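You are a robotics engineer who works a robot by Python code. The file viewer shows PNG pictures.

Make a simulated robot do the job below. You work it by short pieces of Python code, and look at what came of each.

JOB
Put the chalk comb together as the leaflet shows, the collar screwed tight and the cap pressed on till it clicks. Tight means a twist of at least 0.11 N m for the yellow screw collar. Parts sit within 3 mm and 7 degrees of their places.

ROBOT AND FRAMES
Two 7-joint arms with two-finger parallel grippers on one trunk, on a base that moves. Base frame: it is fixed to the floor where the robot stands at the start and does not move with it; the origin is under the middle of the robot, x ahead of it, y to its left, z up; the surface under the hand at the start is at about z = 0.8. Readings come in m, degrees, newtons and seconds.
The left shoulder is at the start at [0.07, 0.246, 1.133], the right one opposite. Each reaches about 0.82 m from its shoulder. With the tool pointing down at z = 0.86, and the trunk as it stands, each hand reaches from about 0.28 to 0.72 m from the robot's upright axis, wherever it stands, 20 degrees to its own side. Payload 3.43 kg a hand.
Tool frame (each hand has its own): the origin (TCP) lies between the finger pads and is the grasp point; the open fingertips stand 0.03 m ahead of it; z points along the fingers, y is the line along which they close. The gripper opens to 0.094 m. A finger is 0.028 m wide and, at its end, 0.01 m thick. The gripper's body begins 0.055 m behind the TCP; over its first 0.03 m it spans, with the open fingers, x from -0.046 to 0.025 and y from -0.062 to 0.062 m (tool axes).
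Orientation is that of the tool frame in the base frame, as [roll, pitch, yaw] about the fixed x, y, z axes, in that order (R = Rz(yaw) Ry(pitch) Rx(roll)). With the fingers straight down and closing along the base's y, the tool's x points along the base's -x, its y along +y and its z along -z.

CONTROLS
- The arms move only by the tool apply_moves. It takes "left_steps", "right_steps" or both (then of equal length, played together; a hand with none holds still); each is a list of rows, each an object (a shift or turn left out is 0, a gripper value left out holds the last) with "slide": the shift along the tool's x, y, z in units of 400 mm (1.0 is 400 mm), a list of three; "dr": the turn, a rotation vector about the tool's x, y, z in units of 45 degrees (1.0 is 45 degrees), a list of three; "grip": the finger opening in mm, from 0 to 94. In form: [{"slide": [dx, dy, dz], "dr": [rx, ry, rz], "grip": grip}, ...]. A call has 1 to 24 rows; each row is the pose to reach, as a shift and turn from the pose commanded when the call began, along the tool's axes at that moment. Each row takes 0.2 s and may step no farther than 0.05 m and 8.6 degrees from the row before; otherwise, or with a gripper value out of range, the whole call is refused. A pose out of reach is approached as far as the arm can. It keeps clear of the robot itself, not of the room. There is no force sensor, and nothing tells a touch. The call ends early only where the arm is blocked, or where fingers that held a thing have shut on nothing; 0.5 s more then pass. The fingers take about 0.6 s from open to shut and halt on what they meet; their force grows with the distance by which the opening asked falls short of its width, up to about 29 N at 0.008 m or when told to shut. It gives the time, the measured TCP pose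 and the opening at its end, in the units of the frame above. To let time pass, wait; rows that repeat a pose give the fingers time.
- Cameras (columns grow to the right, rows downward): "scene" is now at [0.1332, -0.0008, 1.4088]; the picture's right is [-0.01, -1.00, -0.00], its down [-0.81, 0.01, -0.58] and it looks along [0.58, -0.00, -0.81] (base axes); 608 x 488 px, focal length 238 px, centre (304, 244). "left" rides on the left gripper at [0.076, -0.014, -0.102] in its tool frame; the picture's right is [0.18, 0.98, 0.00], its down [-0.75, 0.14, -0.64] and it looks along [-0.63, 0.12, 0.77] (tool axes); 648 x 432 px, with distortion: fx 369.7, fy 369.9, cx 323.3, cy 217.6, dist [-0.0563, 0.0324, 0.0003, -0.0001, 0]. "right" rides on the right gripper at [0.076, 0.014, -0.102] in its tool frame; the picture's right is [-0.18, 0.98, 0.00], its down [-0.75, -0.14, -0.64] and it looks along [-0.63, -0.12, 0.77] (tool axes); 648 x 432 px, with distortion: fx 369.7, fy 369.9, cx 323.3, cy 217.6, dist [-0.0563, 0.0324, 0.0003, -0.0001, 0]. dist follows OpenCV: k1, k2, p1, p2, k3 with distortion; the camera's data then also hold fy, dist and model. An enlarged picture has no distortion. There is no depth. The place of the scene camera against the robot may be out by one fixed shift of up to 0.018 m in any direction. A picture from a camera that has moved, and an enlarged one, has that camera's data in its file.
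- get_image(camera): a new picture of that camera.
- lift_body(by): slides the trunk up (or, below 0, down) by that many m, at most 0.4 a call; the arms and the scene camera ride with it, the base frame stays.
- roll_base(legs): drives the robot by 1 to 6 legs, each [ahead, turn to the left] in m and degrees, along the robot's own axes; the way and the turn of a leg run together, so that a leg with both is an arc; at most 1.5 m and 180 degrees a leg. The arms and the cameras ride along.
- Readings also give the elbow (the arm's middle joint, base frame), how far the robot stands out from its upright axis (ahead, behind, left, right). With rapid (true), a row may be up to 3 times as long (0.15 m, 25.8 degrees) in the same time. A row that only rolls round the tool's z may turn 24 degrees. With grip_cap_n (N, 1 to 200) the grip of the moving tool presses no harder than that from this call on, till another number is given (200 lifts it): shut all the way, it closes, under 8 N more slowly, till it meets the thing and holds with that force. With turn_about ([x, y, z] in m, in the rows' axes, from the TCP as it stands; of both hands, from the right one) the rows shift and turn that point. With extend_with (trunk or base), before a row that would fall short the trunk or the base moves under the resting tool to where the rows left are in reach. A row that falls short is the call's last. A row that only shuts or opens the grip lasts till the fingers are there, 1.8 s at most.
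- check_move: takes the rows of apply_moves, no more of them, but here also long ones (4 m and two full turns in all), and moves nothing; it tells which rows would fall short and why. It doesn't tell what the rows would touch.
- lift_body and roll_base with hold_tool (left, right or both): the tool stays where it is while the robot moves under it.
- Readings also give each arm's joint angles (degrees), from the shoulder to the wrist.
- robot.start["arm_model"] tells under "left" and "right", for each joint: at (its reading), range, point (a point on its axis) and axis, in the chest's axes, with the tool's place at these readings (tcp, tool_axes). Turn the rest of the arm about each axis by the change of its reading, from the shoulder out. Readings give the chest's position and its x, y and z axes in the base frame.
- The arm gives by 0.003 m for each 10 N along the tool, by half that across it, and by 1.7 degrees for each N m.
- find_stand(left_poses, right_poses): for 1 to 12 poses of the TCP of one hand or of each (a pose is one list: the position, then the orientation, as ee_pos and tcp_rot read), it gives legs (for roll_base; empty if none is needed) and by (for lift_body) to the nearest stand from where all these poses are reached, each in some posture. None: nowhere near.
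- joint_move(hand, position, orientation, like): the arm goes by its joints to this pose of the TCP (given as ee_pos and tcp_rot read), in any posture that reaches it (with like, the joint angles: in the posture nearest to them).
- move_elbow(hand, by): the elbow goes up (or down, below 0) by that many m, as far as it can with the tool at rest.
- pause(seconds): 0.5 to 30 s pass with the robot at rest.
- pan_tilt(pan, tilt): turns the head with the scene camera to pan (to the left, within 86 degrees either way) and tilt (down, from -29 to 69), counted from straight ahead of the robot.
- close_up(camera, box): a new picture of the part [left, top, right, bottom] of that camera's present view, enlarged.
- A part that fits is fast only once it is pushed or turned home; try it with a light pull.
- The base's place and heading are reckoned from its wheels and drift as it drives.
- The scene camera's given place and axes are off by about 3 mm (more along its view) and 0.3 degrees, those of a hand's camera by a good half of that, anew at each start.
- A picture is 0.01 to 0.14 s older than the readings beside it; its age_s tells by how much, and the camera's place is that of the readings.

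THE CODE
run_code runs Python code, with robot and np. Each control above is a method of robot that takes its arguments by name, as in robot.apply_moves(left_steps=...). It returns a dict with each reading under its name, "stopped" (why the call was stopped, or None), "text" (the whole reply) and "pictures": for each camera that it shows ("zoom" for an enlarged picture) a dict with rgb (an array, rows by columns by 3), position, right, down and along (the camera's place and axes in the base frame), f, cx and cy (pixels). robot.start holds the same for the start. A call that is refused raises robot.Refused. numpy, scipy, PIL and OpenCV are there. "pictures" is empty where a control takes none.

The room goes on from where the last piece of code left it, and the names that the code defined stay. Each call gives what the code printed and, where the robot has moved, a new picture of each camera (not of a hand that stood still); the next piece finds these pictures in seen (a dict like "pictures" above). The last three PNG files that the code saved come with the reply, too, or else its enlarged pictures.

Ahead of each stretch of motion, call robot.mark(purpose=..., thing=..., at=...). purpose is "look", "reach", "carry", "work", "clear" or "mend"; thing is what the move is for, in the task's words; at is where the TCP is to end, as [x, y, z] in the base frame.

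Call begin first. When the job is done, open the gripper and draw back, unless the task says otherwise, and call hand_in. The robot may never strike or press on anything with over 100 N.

Request:
begin()

```text
The code runs in /workdir/runs/start0.
time: 0.0
left_ee_pos: [0.4751, 0.1224, 1.149]
left_tcp_rot: [-180.0, 0.0, 180.0]
left_gripper_width: 0.0944
left_joint angles: [155.1, 19.1, 39.8, 93.9, -2.0, -94.5, 68.1]
left_elbow: [0.2071, 0.3223, 1.3761]
right_ee_pos: [0.3583, -0.2269, 1.1777]
right_tcp_rot: [180.0, 0.0, -180.0]
right_gripper_width: 0.0938
right_joint angles: [169.6, 52.9, 44.6, 118.5, -4.4, -116.7, 88.2]
right_elbow: [0.1244, -0.4637, 1.3179]
trunk travel left (down, up): [-0.713, 0.127]
robot x, y, heading: [0.0007, -0.0009, -0.0]
stands out: [0.532, 0.272, 0.398, 0.543]
chest position: [0.0007, 0.0006, 1.1327]
chest axes: [[1.0, 0.0, -0.0001], [0.0, 1.0, 0.0001], [0.0001, -0.0001, 1.0]]
head pan, tilt: [-0.4, 54.5]
at 0 s; pictures: scene, right, left
```

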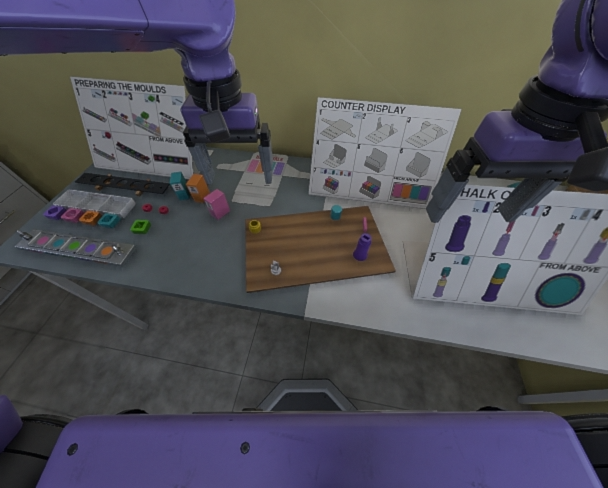

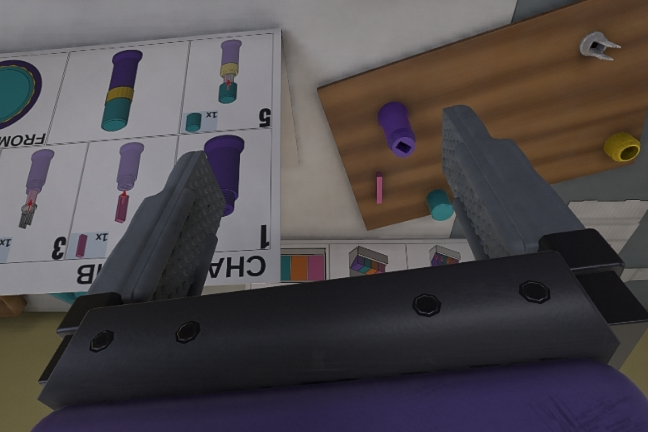

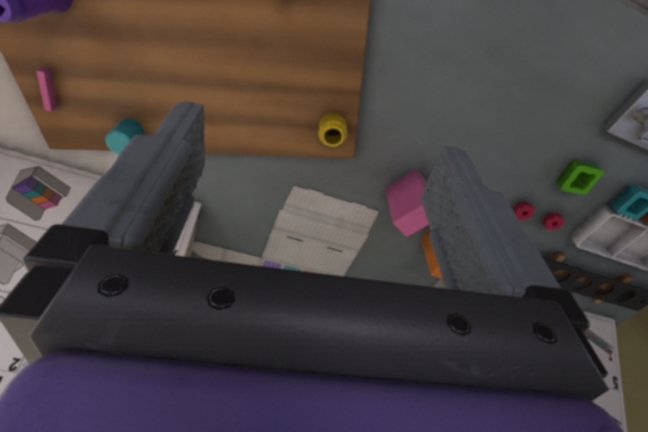

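```python
from PIL import Image
import json
def save(p,name):
    Image.fromarray(p['rgb']).save(name)
r=robot.close_up(camera='scene',box=[410,170,608,328]); save(r['pictures']['zoom'],'a.png')
r=robot.close_up(camera='scene',box=[235,185,405,305]); save(r['pictures']['zoom'],'b.png')
r=robot.close_up(camera='right',box=[0,20,300,300]); z=r['pictures']['zoom']; Image.fromarray(z['rgb'][::-1,::-1]).save('c.png')
print({k:v for k,v in z.items() if k!='rgb'}, z['rgb'].shape)
print(robot.start.keys())
print(robot.start['arm_model'])
```

```text
{'position': array([ 0.2806, -0.2144,  1.2796]), 'right': array([0.1835, 0.9831, 0.001 ]), 'down': array([ 0.7528, -0.1411,  0.643 ]), 'along': array([ 0.6323, -0.1173, -0.7658]), 'f': 562.8, 'cx': 508.8, 'cy': 307.8, 'age_s': 0.043} (436, 648, 3)
dict_keys(['stopped', 'text', 'time', 'left_ee_pos', 'left_tcp_rot', 'left_gripper_width', 'left_joint angles', 'left_elbow', 'right_ee_pos', 'right_tcp_rot', 'right_gripper_width', 'right_joint angles', 'right_elbow', 'trunk travel left (down, up)', 'robot x, y, heading', 'stands out', 'chest position', 'chest axes', 'head pan, tilt', 'pictures', 'arm_model'])
{'left': {'at': [155.09, 19.07, 39.8, 93.9, -2.02, -94.5, 68.06], 'range': [[-66.0, 170.0], [-23.0, 147.0], [-147.0, 147.0], [2.0, 144.0], [-164.0, 164.0], [-164.0, 164.0], [-172.0, 172.0]], 'point': [[0.0699, 0.1771, 0.0001], [0.0699, 0.2464, 0.0001], [0.1044, 0.2747, 0.0745], [0.2084, 0.323, 0.2443], [0.3027, 0.2645, 0.2489], [0.4746, 0.1222, 0.2053], [0.4746, 0.1222, 0.1503]], 'axis': [[0.0, -1.0, 0.0001], [-0.907, 0.0, 0.421], [-0.3979, -0.3268, -0.8573], [0.4749, 0.7261, -0.4972], [-0.7561, 0.6258, 0.1917], [-0.8029, -0.3241, 0.5003], [0.0002, -0.0002, 1.0]], 'slides': [False, False, False, False, False, False, False], 'tcp': [0.4746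, 0.1222, 0.0153], 'tool_axes': [[-1.0, -0.0006, 0.0002], [-0.0006, 1.0, 0.0002], [-0.0002, 0.0002, -1.0]]}, 'right': {'at': [169.6, 52.88, 44.65, 118.5, -4.35, -116.75, 88.16], 'range': [[-66.0, 170.0], [-23.0, 147.0], [-147.0, 147.0], [2.0, 144.0], [-164.0, 164.0], [-164.0, 164.0], [-172.0, 172.0]], 'point': [[0.0699, -0.177, 0.0001], [0.0699, -0.2462, 0.0001], [0.0793, -0.3155, 0.0517], [0.1252, -0.4645, 0.1845], [0.2091, -0.3986, 0.2154], [0.3573, -0.2273, 0.2355], [0.3574, -0.2273, 0.1805]], 'axis': [[0.0, -1.0, 0.0001], [0.9836, 0.0, -0.1804], [0.1089, -0.7973, 0.5937], [-0.5889, 0.4294, 0.6847], [0.6518, 0.7532, 0.0882], [0.8659, -0.0268, -0.4995], [0.0008, 0.0005, -1.0]], 'slides': [False, False, False, False, False, False, False], 'tcp': [0.3575, -0.2272, 0.0455], 'tool_axes': [[-1.0, -0.0008, -0.0008], [-0.0008, 1.0, 0.0005], [0.0008, 0.0005, -1.0]]}}
at 0 s; pictures: a.png, b.png, c.png
```

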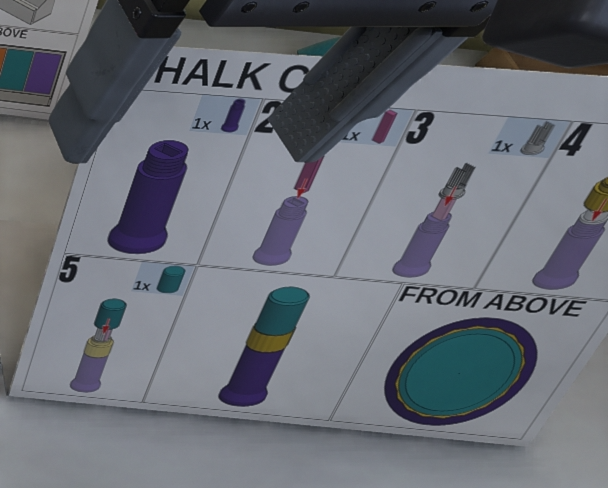

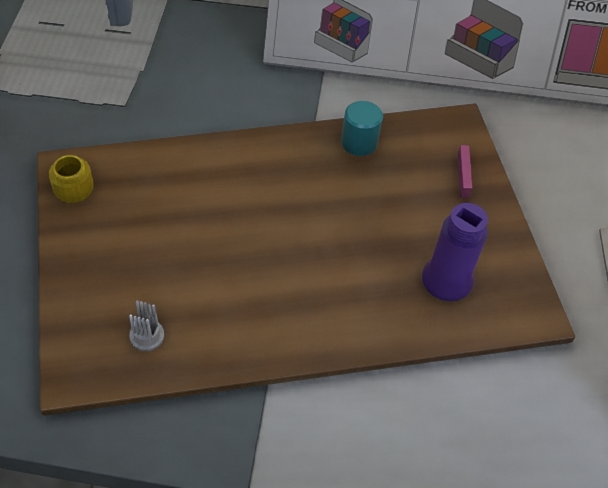

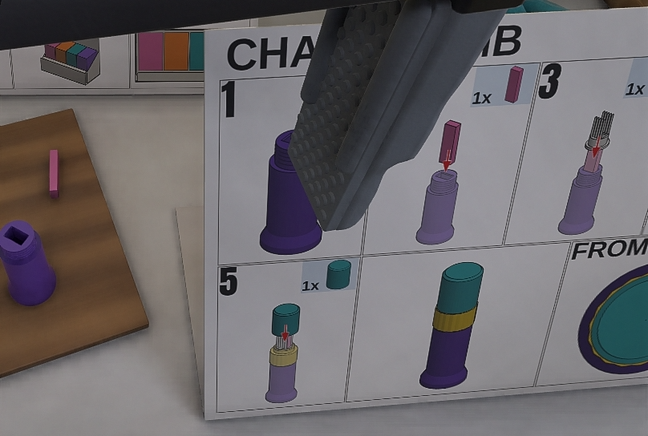

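```python
def zoom(cam,box,name=None,flip=False):
    z=robot.close_up(camera=cam,box=list(box))['pictures']['zoom']
    if name:
        im=z['rgb'][::-1,::-1] if flip else z['rgb']
        Image.fromarray(im).save(name)
    return z
zs=[zoom('scene',b) for b in ([485,195,565,259],[528,200,608,264],[415,240,495,304],[440,195,510,255])]
Image.fromarray(np.vstack([np.hstack([zs[0]['rgb'],zs[1]['rgb']]),np.hstack([zs[2]['rgb'],zs[3]['rgb']])])).save('a.png')
zs=[zoom('right',b) for b in ([60,130,210,230],[0,140,150,240],[160,25,310,125],[50,40,200,140])]
Image.fromarray(np.vstack([np.hstack([zs[0]['rgb'][::-1,::-1],zs[1]['rgb'][::-1,::-1]]),np.hstack([zs[2]['rgb'][::-1,::-1],zs[3]['rgb'][::-1,::-1]])])).save('b.png')
```

```text
at 0 s; pictures: a.png, b.png
```

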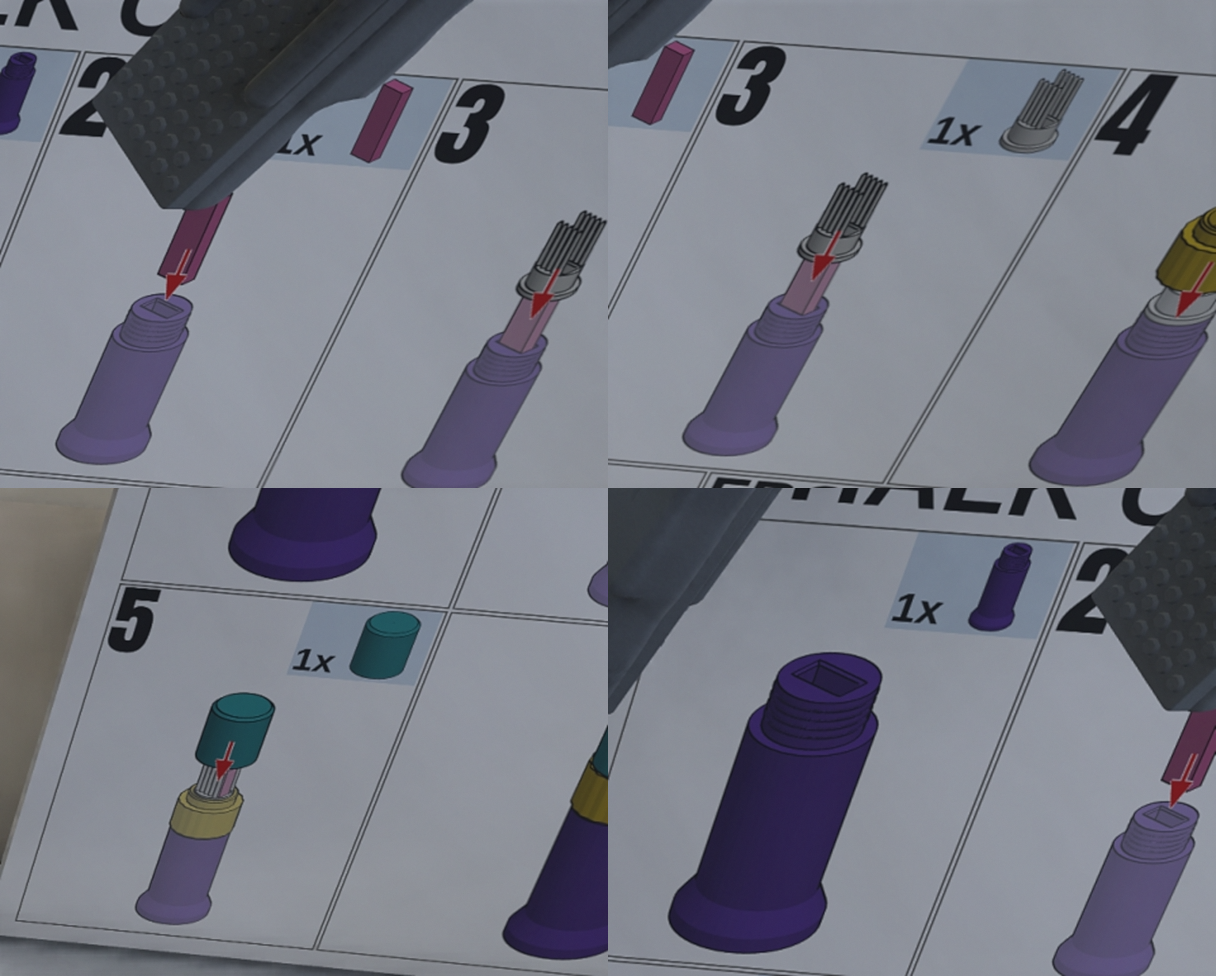

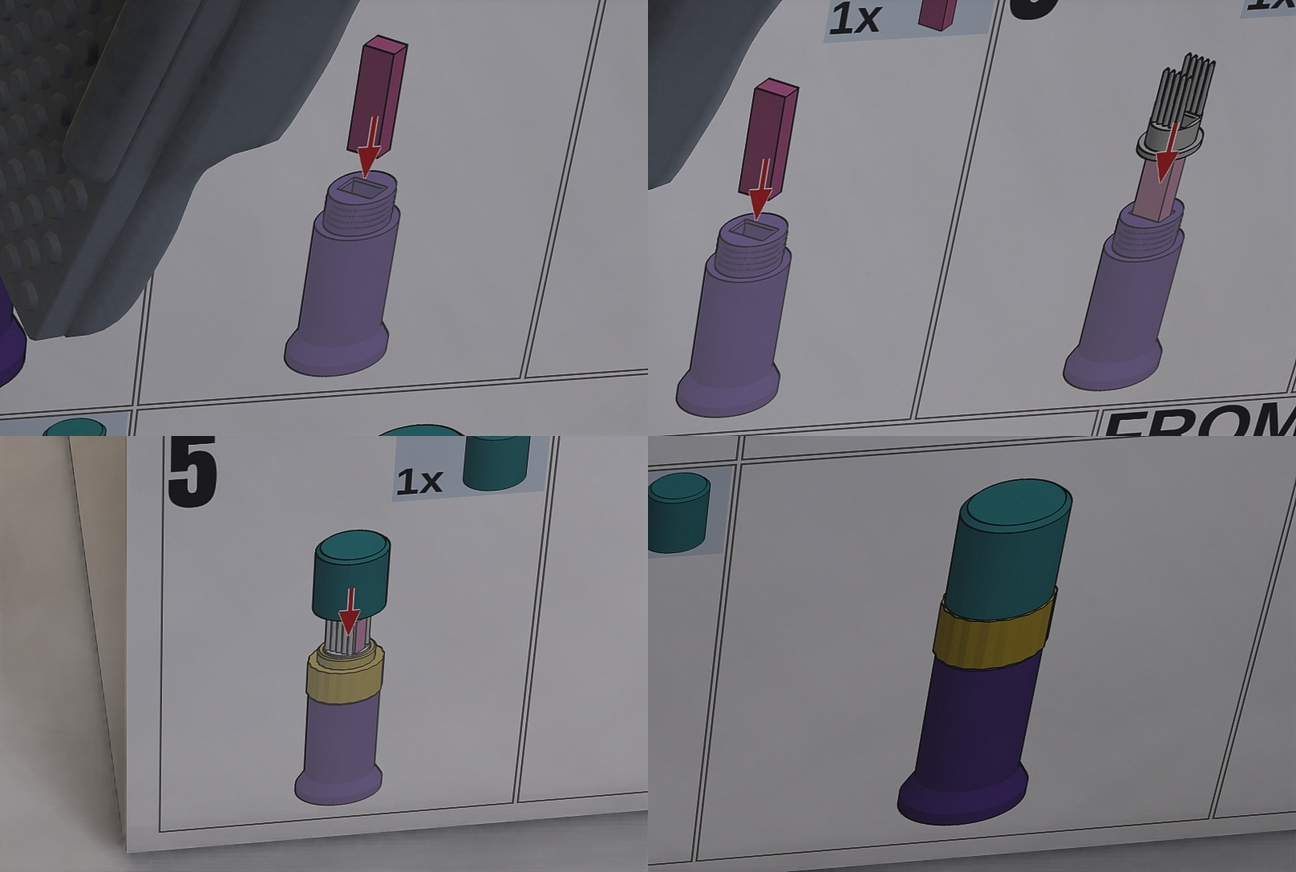

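```python
def grid(zs,name,cols=2):
    ims=[z['rgb'] if isinstance(z,dict) else z for z in zs]
    h=max(i.shape[0] for i in ims); w=max(i.shape[1] for i in ims)
    rows=(len(ims)+cols-1)//cols
    G=np.zeros((rows*h,cols*w,3),np.uint8)
    for k,i in enumerate(ims):
        G[(k//cols)*h:(k//cols)*h+i.shape[0],(k%cols)*w:(k%cols)*w+i.shape[1]]=i
    Image.fromarray(G).save(name)
def zc(cam,u,v,w):
    h=w*(488/608 if cam=='scene' else 436/648)
    W,H=(608,488) if cam=='scene' else (648,432)
    l=min(max(u-w/2,0),W-w); t=min(max(v-h/2,0),H-h)
    return zoom(cam,[l,t,l+w,t+h])
S0={'barrel':zc('scene',364,243,60),'comb':zc('scene',276,268,40),'collar':zc('scene',255,226,40),'cap':zc('scene',348,216,60)}
grid(list(S0.values()),'a.png')
R0={'barrel':zc('right',396,130,100),'comb':zc('right',600,46,70),'collar':zc('right',618,148,60),'cap':zc('right',410,197,100)}
grid(list(R0.values()),'b.png')
L0={'barrel':zc('left',40,25,100),'chalk':zc('left',47,90,80),'collar':zc('left',333,130,70),'cap':zc('left',125,136,70)}
grid(list(L0.values()),'c.png')
for D in (S0,R0,L0):
    for k,z in D.items(): print(k,{a:b for a,b in z.items() if a!='rgb'},z['rgb'].shape)
```

```text
barrel {'position': array([ 1.3320e-01, -8.0000e-04,  1.4088e+00]), 'right': array([-7.6e-03, -1.0e+00, -1.0e-04]), 'down': array([-0.8144,  0.0062, -0.5802]), 'along': array([ 0.5802, -0.0043, -0.8144]), 'f': 2406.8, 'cx': -303.5, 'cy': 254.1, 'age_s': 0.029} (488, 608, 3)
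comb {'position': array([ 1.3320e-01, -8.0000e-04,  1.4088e+00]), 'right': array([-7.6e-03, -1.0e+00, -1.0e-04]), 'down': array([-0.8144,  0.0062, -0.5802]), 'along': array([ 0.5802, -0.0043, -0.8144]), 'f': 3602.8, 'cx': 728.3, 'cy': -119.7, 'age_s': 0.029} (488, 608, 3)
collar {'position': array([ 1.3320e-01, -8.0000e-04,  1.4088e+00]), 'right': array([-7.6e-03, -1.0e+00, -1.0e-04]), 'down': array([-0.8144,  0.0062, -0.5802]), 'along': array([ 0.5802, -0.0043, -0.8144]), 'f': 3602.8, 'cx': 1046.6, 'cy': 516.8, 'age_s': 0.029} (488, 608, 3)
cap {'position': array([ 1.3320e-01, -8.0000e-04,  1.4088e+00]), 'right': array([-7.6e-03, -1.0e+00, -1.0e-04]), 'down': array([-0.8144,  0.0062, -0.5802]), 'along': array([ 0.5802, -0.0043, -0.8144]), 'f': 2406.8, 'cx': -141.5, 'cy': 527.5, 'age_s': 0.029} (488, 608, 3)
barrel {'position': array([ 0.2806, -0.2144,  1.2796]), 'right': array([0.1835, 0.9831, 0.001 ]), 'down': array([ 0.7528, -0.1411,  0.643 ]), 'along': array([ 0.6323, -0.1173, -0.7658]), 'f': 2353.9, 'cx': -143.5, 'cy': 780.2, 'age_s': 0.043} (436, 648, 3)
comb {'position': array([ 0.2806, -0.2144,  1.2796]), 'right': array([0.1835, 0.9831, 0.001 ]), 'down': array([ 0.7528, -0.1411,  0.643 ]), 'along': array([ 0.6323, -0.1173, -0.7658]), 'f': 3316.0, 'cx': -2218.8, 'cy': 1795.0, 'age_s': 0.043} (436, 648, 3)
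collar {'position': array([ 0.2806, -0.2144,  1.2796]), 'right': array([0.1835, 0.9831, 0.001 ]), 'down': array([ 0.7528, -0.1411,  0.643 ]), 'along': array([ 0.6323, -0.1173, -0.7658]), 'f': 3839.4, 'cx': -2809.5, 'cy': 958.4, 'age_s': 0.043} (436, 648, 3)
cap {'position': array([ 0.2806, -0.2144,  1.2796]), 'right': array([0.1835, 0.9831, 0.001 ]), 'down': array([ 0.7528, -0.1411,  0.643 ]), 'along': array([ 0.6323, -0.1173, -0.7658]), 'f': 2369.0, 'cx': -235.6, 'cy': 351.2, 'age_s': 0.043} (436, 648, 3)
barrel {'position': array([0.3979, 0.107 , 1.2503]), 'right': array([-1.855e-01,  9.827e-01, -1.000e-04]), 'down': array([0.7534, 0.1423, 0.642 ]), 'along': array([ 0.6309,  0.119 , -0.7668]), 'f': 2320.3, 'cx': 2079.4, 'cy': 1399.6, 'age_s': 0.023} (436, 648, 3)
chalk {'position': array([0.3979, 0.107 , 1.2503]), 'right': array([-1.855e-01,  9.827e-01, -1.000e-04]), 'down': array([0.7534, 0.1423, 0.642 ]), 'along': array([ 0.6309,  0.119 , -0.7668]), 'f': 2886.2, 'cx': 2530.5, 'cy': 1237.5, 'age_s': 0.023} (436, 648, 3)
collar {'position': array([0.3979, 0.107 , 1.2503]), 'right': array([-1.855e-01,  9.827e-01, -1.000e-04]), 'down': array([0.7534, 0.1423, 0.642 ]), 'along': array([ 0.6309,  0.119 , -0.7668]), 'f': 3395.5, 'cx': 234.2, 'cy': 1026.0, 'age_s': 0.023} (436, 648, 3)
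cap {'position': array([0.3979, 0.107 , 1.2503]), 'right': array([-1.855e-01,  9.827e-01, -1.000e-04]), 'down': array([0.7534, 0.1423, 0.642 ]), 'along': array([ 0.6309,  0.119 , -0.7668]), 'f': 3286.0, 'cx': 2115.3, 'cy': 955.8, 'age_s': 0.023} (436, 648, 3)
at 0 s; pictures: a.png, b.png, c.png
```

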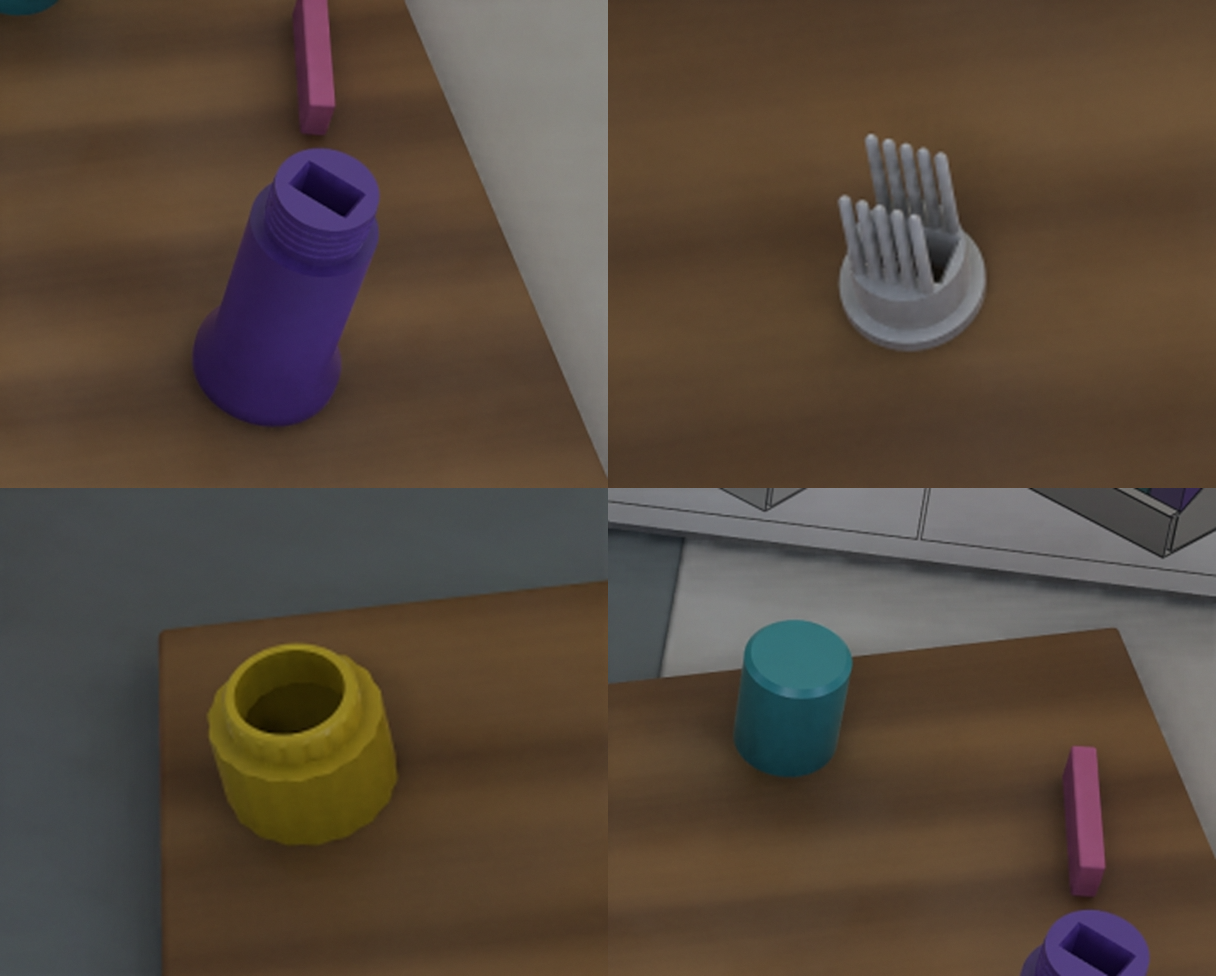

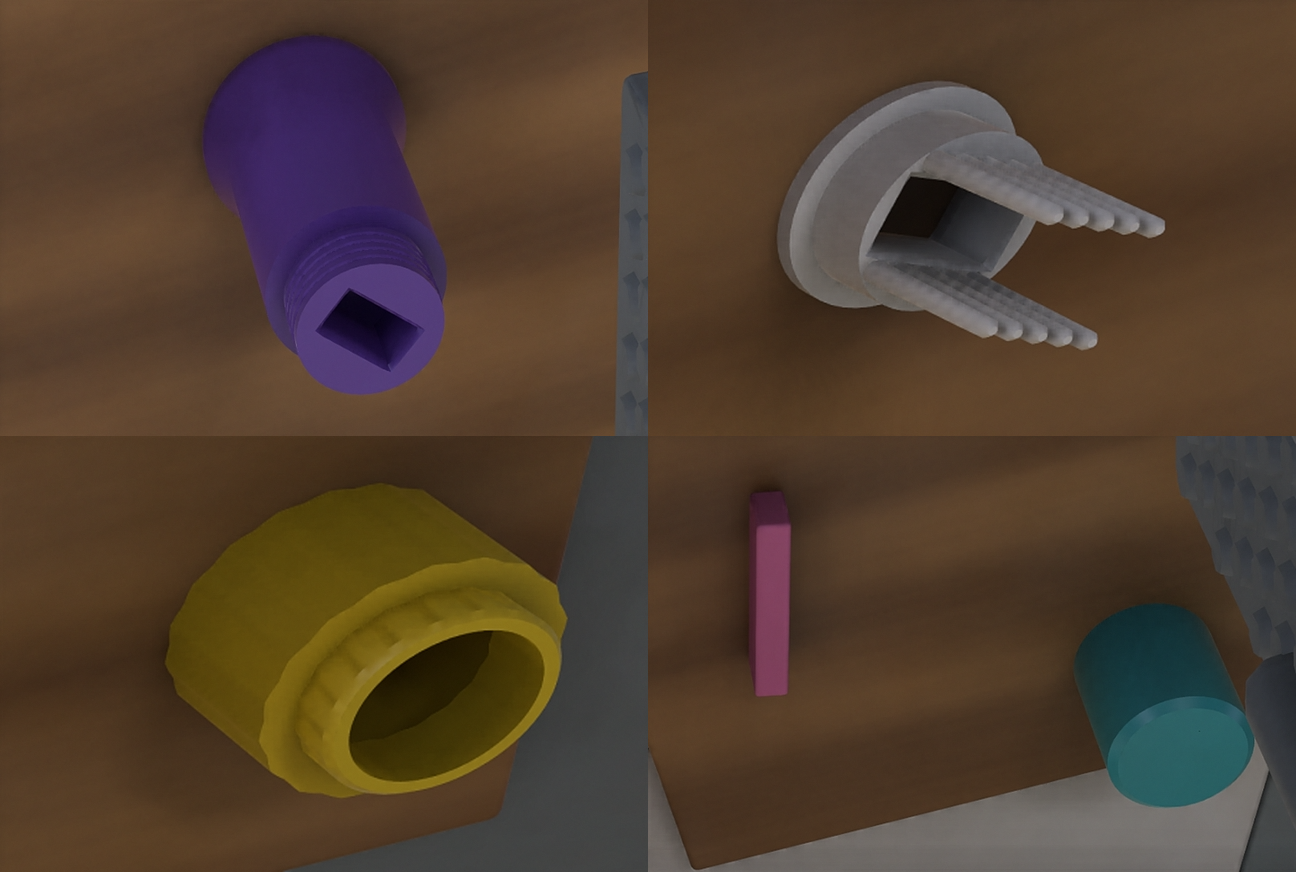

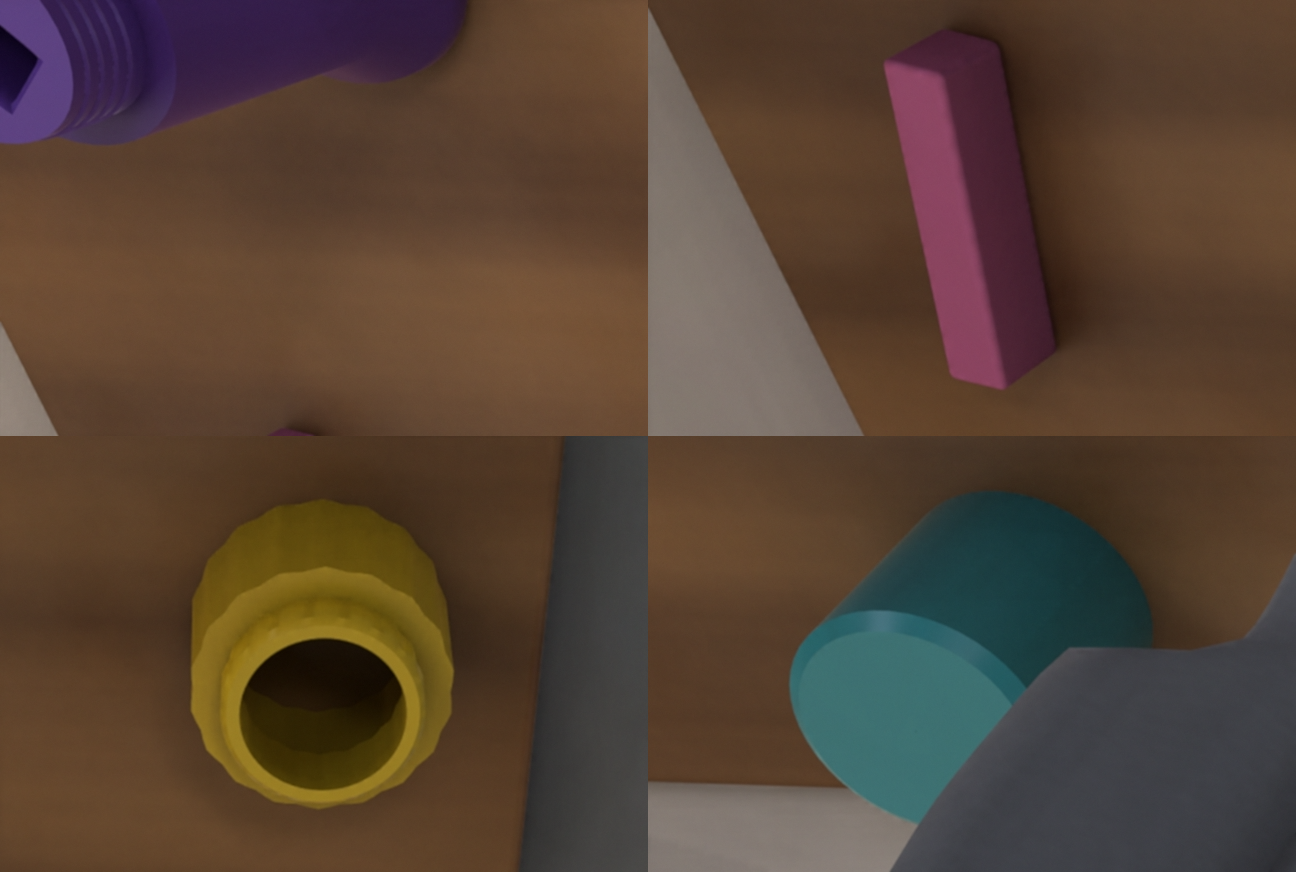

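```python
from scipy.spatial.transform import Rotation as Rot
from scipy.optimize import least_squares
import cv2
np.set_printoptions(precision=4,suppress=True,linewidth=160)
def ray(z,u,v):
    d=np.array(z['right'])*(u-z['cx'])/z['f']+np.array(z['down'])*(v-z['cy'])/z['f']+np.array(z['along'])
    return np.array(z['position'],float),d/np.linalg.norm(d)
def tri(*obs):
    A=np.zeros((3,3));b=np.zeros(3);rs=[ray(*o) for o in obs]
    for p,d in rs:
        M=np.eye(3)-np.outer(d,d);A+=M;b+=M@p
    X=np.linalg.solve(A,b)
    return X,[round(1000*float(np.linalg.norm(np.cross(X-p,d))),1) for p,d in rs]
def onz(z,u,v,h):
    p,d=ray(z,u,v);return p+d*(h-p[2])/d[2]
def proj(z,P):
    q=np.array(P,float)-z['position'];w=q@z['along']
    return np.stack([z['cx']+z['f']*(q@z['right'])/w,z['cy']+z['f']*(q@z['down'])/w],-1)
pts={'ch_top_nr':[(R0['cap'],757-648,526-436),(L0['chalk'],886-648,63),(S0['cap'],1104-608,867-488)],
'ch_top_nl':[(R0['cap'],790-648,525-436),(L0['chalk'],943-648,73),(S0['cap'],1079-608,866-488)],
'ch_top_fl':[(R0['cap'],786-648,694-436),(L0['chalk'],1004-648,388),(S0['cap'],1072-608,747-488)],
'ch_top_fr':[(R0['cap'],756-648,695-436),(L0['chalk'],951-648,376),(S0['cap'],1096-608,748-488)],
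'ch_bot_nr':[(R0['cap'],752-648,493-436),(L0['chalk'],947-648,30),(S0['cap'],1095-608,895-488)],
'ch_bot_nl':[(R0['cap'],783-648,492-436),(L0['chalk'],1000-648,43),(S0['cap'],1072-608,893-488)],
'cap_top':[(R0['cap'],1181-648,757-436),(L0['cap'],913-648,727-436),(S0['cap'],797-608,654-488)],
'collar_top':[(R0['collar'],447,705-436),(L0['collar'],323,714-436),(S0['collar'],289,692-488)],
}
for k,o in pts.items(): print(k,tri(*o[:2]),tri(o[0],o[2]),tri(o[1],o[2]))
print('barrel',tri((R0['barrel'],370,329),(S0['barrel'],327,189)))
print(tri((R0['barrel'],424,328),(L0['barrel'],41,61)),tri((R0['barrel'],390,372),(L0['barrel'],11,115)))
SB={'a':zc('scene',246,219,40),'b':zc('scene',368,214,40),'c':zc('scene',395,272,40),'d':zc('scene',247,291,40)}
grid(list(SB.values()),'a.png')
```

```text
ch_top_nr (array([ 0.5941, -0.1918,  0.8237]), [0.4, 0.4]) (array([ 0.5765, -0.1927,  0.855 ]), [3.0, 3.0]) (array([ 0.5997, -0.1989,  0.8223]), [6.5, 6.5])
ch_top_nl (array([ 0.5944, -0.1843,  0.824 ]), [0.9, 0.9]) (array([ 0.578 , -0.1857,  0.8539]), [2.8, 2.8]) (array([ 0.5994, -0.1908,  0.8231]), [6.6, 6.6])
ch_top_fl (array([ 0.6435, -0.1893,  0.824 ]), [0.7, 0.7]) (array([ 0.6241, -0.1905,  0.8543]), [3.1, 3.1]) (array([ 0.6507, -0.1974,  0.8207]), [6.5, 6.5])
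ch_top_fr (array([ 0.6427, -0.1966,  0.8241]), [0.5, 0.5]) (array([ 0.6221, -0.1972,  0.8558]), [3.2, 3.2]) (array([ 0.6503, -0.2051,  0.8205]), [6.5, 6.5])
ch_bot_nr (array([ 0.5939, -0.1914,  0.8097]), [0.6, 0.6]) (array([ 0.5756, -0.1924,  0.8431]), [2.8, 2.8]) (array([ 0.5997, -0.1989,  0.808 ]), [6.8, 6.8])
ch_bot_nl (array([ 0.5946, -0.1842,  0.81  ]), [0.8, 0.8]) (array([ 0.5767, -0.1857,  0.8428]), [2.7, 2.7]) (array([ 0.6001, -0.1915,  0.8084]), [6.9, 6.9])
cap_top (array([ 0.66  , -0.101 ,  0.8484]), [0.7, 0.7]) (array([ 0.6453, -0.106 ,  0.8721]), [4.0, 4.0]) (array([ 0.6652, -0.106 ,  0.8492]), [6.7, 6.7])
collar_top (array([0.6079, 0.1584, 0.8371]), [0.7, 0.7]) (array([0.6011, 0.1469, 0.8544]), [4.3, 4.3]) (array([0.5954, 0.1503, 0.8648]), [5.3, 5.3])
barrel (array([ 0.4961, -0.1635,  0.9218]), [2.6, 2.6])
(array([ 0.5102, -0.1509,  0.8955]), [0.2, 0.2]) (array([ 0.5181, -0.1574,  0.8956]), [0.3, 0.3])
at 0 s; pictures: a.png
```

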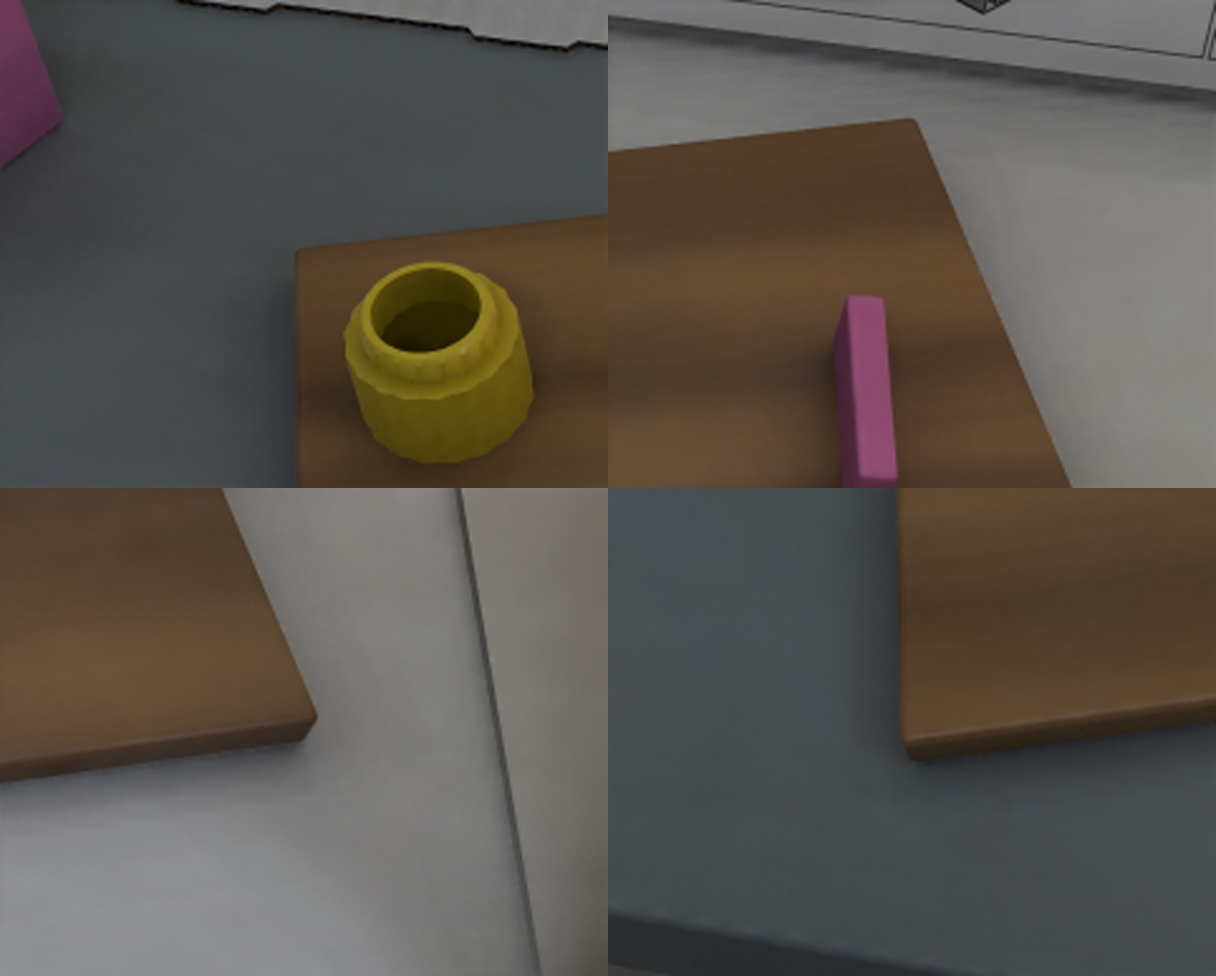

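```python
P={k:tri(*o[:2])[0] for k,o in pts.items()}
obs=[(o[2],P[k]) for k,o in pts.items()]
hb=0.8955
slotR=[(349,288),(424,328),(390,372),(316,330)]
slot=[onz(R0['barrel'],u,v,hb) for u,v in slotR]
print(np.array(slot),np.mean(slot,0))
for i in range(4):
    d=slot[(i+1)%4]-slot[i];print(np.linalg.norm(d),np.degrees(np.arctan2(d[1],d[0])))
for s,uv in zip(slot,[(346,217),(289,185),(310,161),(365,193)]): obs.append(((S0['barrel'],*uv),s))
def adj(z,x):
    z=dict(z);R=Rot.from_rotvec(x[3:]).as_matrix()
    z['position']=z['position']+x[:3]
    for k in('right','down','along'): z[k]=R@z[k]
    return z
def res(x):
    r=[]
    for (z,u,v),X in obs:
        r+=list((proj(adj(z,x),X)-[u,v])/z['f']*0.75/0.0005)
    r+=list(x[:3]/0.012)+list(x[3:]/np.radians(0.3))
    return r
s=least_squares(res,np.zeros(6));print(s.x,np.round(s.fun,1));SX=s.x
def sc(z): return adj(z,SX)
def circ(z,uvs,h):
    Q=np.array([onz(z,u,v,h)[:2] for u,v in uvs])
    f=least_squares(lambda p:np.linalg.norm(Q-p[:2],axis=1)-p[2],[*Q.mean(0),0.01]);return f.x,np.abs(f.fun).max()
print('neck',circ(R0['barrel'],[(296,340),(444,320),(375,264),(362,394),(320,286),(420,372)],hb))
# comb tips
tipsR=[(1057,217),(1082,222),(1108,225),(1133,227),(1159,228),(992,331),(1017,335),(1042,338),(1067,340),(1092,342)]
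tipsS=[(915,219),(897,214),(880,209),(862,205),(845,200),(941,157),(924,152),(906,148),(889,143),(872,139)]
for a,b in zip(tipsR,tipsS): print(tri((R0['comb'],a[0]-648,a[1]),(sc(S0['comb']),b[0]-608,b[1])))
```

```text
[[ 0.4996 -0.1641  0.8955]
 [ 0.5104 -0.151   0.8955]
 [ 0.5185 -0.1575  0.8955]
 [ 0.5072 -0.1705  0.8955]] [ 0.5089 -0.1608  0.8955]
0.01696045144550077 50.656952381774566
0.010425680839826514 -38.60791185134516
0.017283656433678376 -131.18158369137615
0.00987196221020101 139.6090361565369
[-0.0011  0.0081 -0.0083 -0.0019  0.0045  0.0027] [ 0.4  0.3  0.6  0.   0.3 -0.9 -0.2 -0.5 -0.9  0.6 -1.1  0.5  1.7  0.6 -0.4  0.5 -0.2  0.1  0.1 -0.5 -0.5 -1.   0.3  0.5 -0.1  0.7 -0.7 -0.4  0.9  0.5]
neck (array([ 0.509 , -0.1608,  0.0135]), np.float64(0.000174308974109744))
(array([0.4492, 0.0789, 0.8485]), [0.2, 0.2])
(array([0.4504, 0.0821, 0.8483]), [0.2, 0.2])
(array([0.4513, 0.0851, 0.8486]), [0.2, 0.2])
(array([0.4522, 0.0884, 0.8484]), [0.2, 0.2])
(array([0.4529, 0.0914, 0.8488]), [0.1, 0.1])
(array([0.4619, 0.075 , 0.8487]), [0.2, 0.2])
(array([0.4628, 0.0781, 0.8488]), [0.3, 0.3])
(array([0.4639, 0.0814, 0.8486]), [0.3, 0.3])
(array([0.4647, 0.0844, 0.8488]), [0.2, 0.2])
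(array([0.4655, 0.0875, 0.8489]), [0.2, 0.2])
at 0 s; pictures: none, as the robot has not moved
```

```python
def fitcirc(obs,c0,h0,r0,fixc=False,fixh=False):
    # obs: list of (z,[(u,v)..]); level circle
    def rr(p):
        c=c0 if fixc else p[:2]; h=h0 if fixh else p[2]
        o=[]
        for z,uvs in obs:
            for u,v in uvs: o.append(np.linalg.norm(onz(z,u,v,h)[:2]-c)-p[3])
        return np.array(o+list(1e-4*(p[:3]-[*c0,h0])))*1000
    f=least_squares(rr,[*c0,h0,r0]);return np.round(f.x,4),round(np.abs(f.fun).max(),2)
def off(uvs,du,dv): return [(u-du,v-dv) for u,v in uvs]
cb=np.array([0.509,-0.1608])
print('shoulder',fitcirc([(R0['barrel'],[(360,206),(447,275),(268,305),(420,226),(305,229)])],cb,0.88,0.016,fixc=True))
print('foot',fitcirc([(R0['barrel'],[(310,34),(204,135),(250,55),(380,65),(405,120)]),(sc(S0['barrel']),[(270,424),(194,365),(338,385),(220,405)])],cb,0.81,0.02))
cc=np.array([0.4575,0.0831])
print('comb flange bottom',fitcirc([(R0['comb'],off([(778,235),(800,173),(850,117),(925,81)],648,0)),(sc(S0['comb']),off([(908,347),(860,331),(960,328)],608,0))],cc,0.81,0.014,fixc=True))
print('comb flange top',fitcirc([(R0['comb'],off([(789,240),(812,178),(862,122),(945,86),(1010,122),(850,307),(810,290)],648,0)),(sc(S0['comb']),off([(839,285),(985,278),(908,340)],608,0))],cc,0.81,0.014))
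print('comb hub top',fitcirc([(R0['comb'],off([(860,262),(885,195),(930,150),(990,131),(1040,160),(915,310)],648,0))],cc,0.82,0.011,fixc=True))
cl=np.array([0.6079,0.1584])
print('collar hole top',fitcirc([(L0['collar'],off([(240,715),(406,712),(323,638),(322,790)],0,436)),(R0['collar'],off([(349,745),(545,672),(495,630),(400,781)],0,436))],cl,0.837,0.011))
print('collar top outer',fitcirc([(L0['collar'],off([(227,715),(420,712),(323,624),(322,802)],0,436))],cl,0.837,0.011,fixh=True))
print('collar body top',fitcirc([(L0['collar'],off([(191,692),(454,676),(324,568),(320,808)],0,436)),(R0['collar'],off([(261,738),(567,620),(486,557),(305,792)],0,436))],cl,0.83,0.018))
print('collar bottom',fitcirc([(L0['collar'],off([(324,499),(250,520),(400,526),(432,556),(210,566)],0,436)),(R0['collar'],off([(166,662),(380,484),(270,518),(195,580)],0,436))],cl,0.81,0.018))
cp=np.array([0.66,-0.101])
print('cap top',fitcirc([(L0['cap'],off([(798,690),(875,630),(960,660),(900,816),(830,770)],648,436)),(R0['cap'],off([(1117,768),(1247,748),(1195,708),(1170,805)],648,436))],cp,0.848,0.015))
print('cap bottom',fitcirc([(L0['cap'],off([(995,491),(1070,512),(1135,575),(1152,630)],648,436)),(R0['cap'],off([(1075,662),(1150,603),(1100,622),(1195,615)],648,436)),(sc(S0['cap']),off([(787,773),(740,745),(830,755)],608,488))],cp,0.81,0.017))
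print('comb hole',[onz(R0['comb'],u-648,v,0.8235) for u,v in [(911,170),(866,260),(990,278)]])
def draw(z,circles=[],segs=[],ptsl=[],col=(0,255,0)):
    im=np.ascontiguousarray(z['rgb'].copy());t=np.linspace(0,2*np.pi,90)
    for c,h,r in circles:
        Q=proj(z,np.stack([c[0]+r*np.cos(t),c[1]+r*np.sin(t),h+0*t],1))
        cv2.polylines(im,[np.round(Q*16).astype(np.int32)],True,col,1,cv2.LINE_AA,4)
    for sg in segs:
        Q=proj(z,np.array(sg));cv2.polylines(im,[np.round(Q*16).astype(np.int32)],False,col,1,cv2.LINE_AA,4)
    for p in ptsl:
        q=proj(z,p);cv2.circle(im,tuple(int(a) for a in np.round(q)),2,(255,0,0),-1)
    return im
```

```text
shoulder (array([ 0.509 , -0.1608,  0.88  ,  0.0168]), np.float64(0.34))
foot (array([ 0.5085, -0.1609,  0.8121,  0.021 ]), np.float64(0.67))
comb flange bottom (array([0.4575, 0.0831, 0.8099, 0.0135]), np.float64(0.5))
comb flange top (array([0.4577, 0.0833, 0.8119, 0.0134]), np.float64(0.27))
comb hub top (array([0.4575, 0.0831, 0.8231, 0.0107]), np.float64(0.22))
collar hole top (array([0.6082, 0.1584, 0.8371, 0.0112]), np.float64(0.74))
collar top outer (array([0.6073, 0.1587, 0.837 , 0.013 ]), np.float64(0.1))
collar body top (array([0.6083, 0.1586, 0.8297, 0.0179]), np.float64(0.78))
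collar bottom (array([0.6087, 0.159 , 0.81  , 0.019 ]), np.float64(1.11))
cap top (array([ 0.6603, -0.1007,  0.8483,  0.0149]), np.float64(0.86))
cap bottom (array([ 0.6605, -0.1006,  0.8091,  0.0164]), np.float64(1.24))
comb hole [array([0.4498, 0.076 , 0.8235]), array([0.4603, 0.0733, 0.8235]), array([0.4656, 0.0898, 0.8235])]
at 0 s; pictures: none, as the robot has not moved
```

```python
Z1=[zc('scene',420,290,60),zc('scene',450,190,60),zc('right',282,45,90),zc('right',280,280,90),zc('scene',455,115,60),zc('scene',315,195,60)]
grid(Z1,'a.png')
S=sc(robot.start['pictures']['scene'])
for uv in [(305,319),(200,299),(500,352),(413,298),(581,315),(309,195),(425,207),(402,241),(411,297)]:
    print(uv,onz(S,*uv,0.8))
for uv in [(246,218),(369,206),(395,271),(246,291)]: print(uv,onz(S,*uv,0.81))
print(robot.find_stand(left_poses=[[0.509,-0.161,0.91,180,0,180],[0.509,-0.161,0.99,180,0,180],[0.608,0.158,0.845,180,0,180]])['text'])
print(robot.find_stand(left_poses=[[0.66,-0.1,0.86,180,0,180]])['text'])
print(robot.find_stand(right_poses=[[0.66,-0.1,0.86,180,0,180]])['text'])
print(robot.find_stand(right_poses=[[0.635,-0.19,0.842,180,0,0]])['text'])
zoom('scene',[150,0,330,200],'b.png');zoom('scene',[400,0,608,230],'c.png')
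```

```text
(305, 319) [0.3237 0.0027 0.8   ]
(200, 299) [0.3781 0.2812 0.8   ]
(500, 352) [ 0.2443 -0.454   0.8   ]
(413, 298) [ 0.3786 -0.2858  0.8   ]
(581, 315) [ 0.3309 -0.7038  0.8   ]
(309, 195) [ 0.7729 -0.015   0.8   ]
(425, 207) [ 0.7119 -0.4175  0.8   ]
(402, 241) [ 0.5663 -0.302   0.8   ]
(411, 297) [ 0.3814 -0.2812  0.8   ]
(246, 218) [0.6543 0.1947 0.81  ]
(369, 206) [ 0.7076 -0.2196  0.81  ]
(395, 271) [ 0.4548 -0.2518  0.81  ]
(246, 291) [0.396  0.1596 0.81  ]
legs: [[0.0, -45.0], [0.1061, 0.0], [0.0, 45.0]]
by: 0.0
legs: [[0.0, -45.0], [0.2121, 0.0], [0.0, 45.0]]
by: 0.0
legs: [[0.15, 0.0]]
by: 0.0
legs: [[0.075, 0.0]]
by: 0.0
at 0 s; pictures: scene, a.png, b.png, c.png
```

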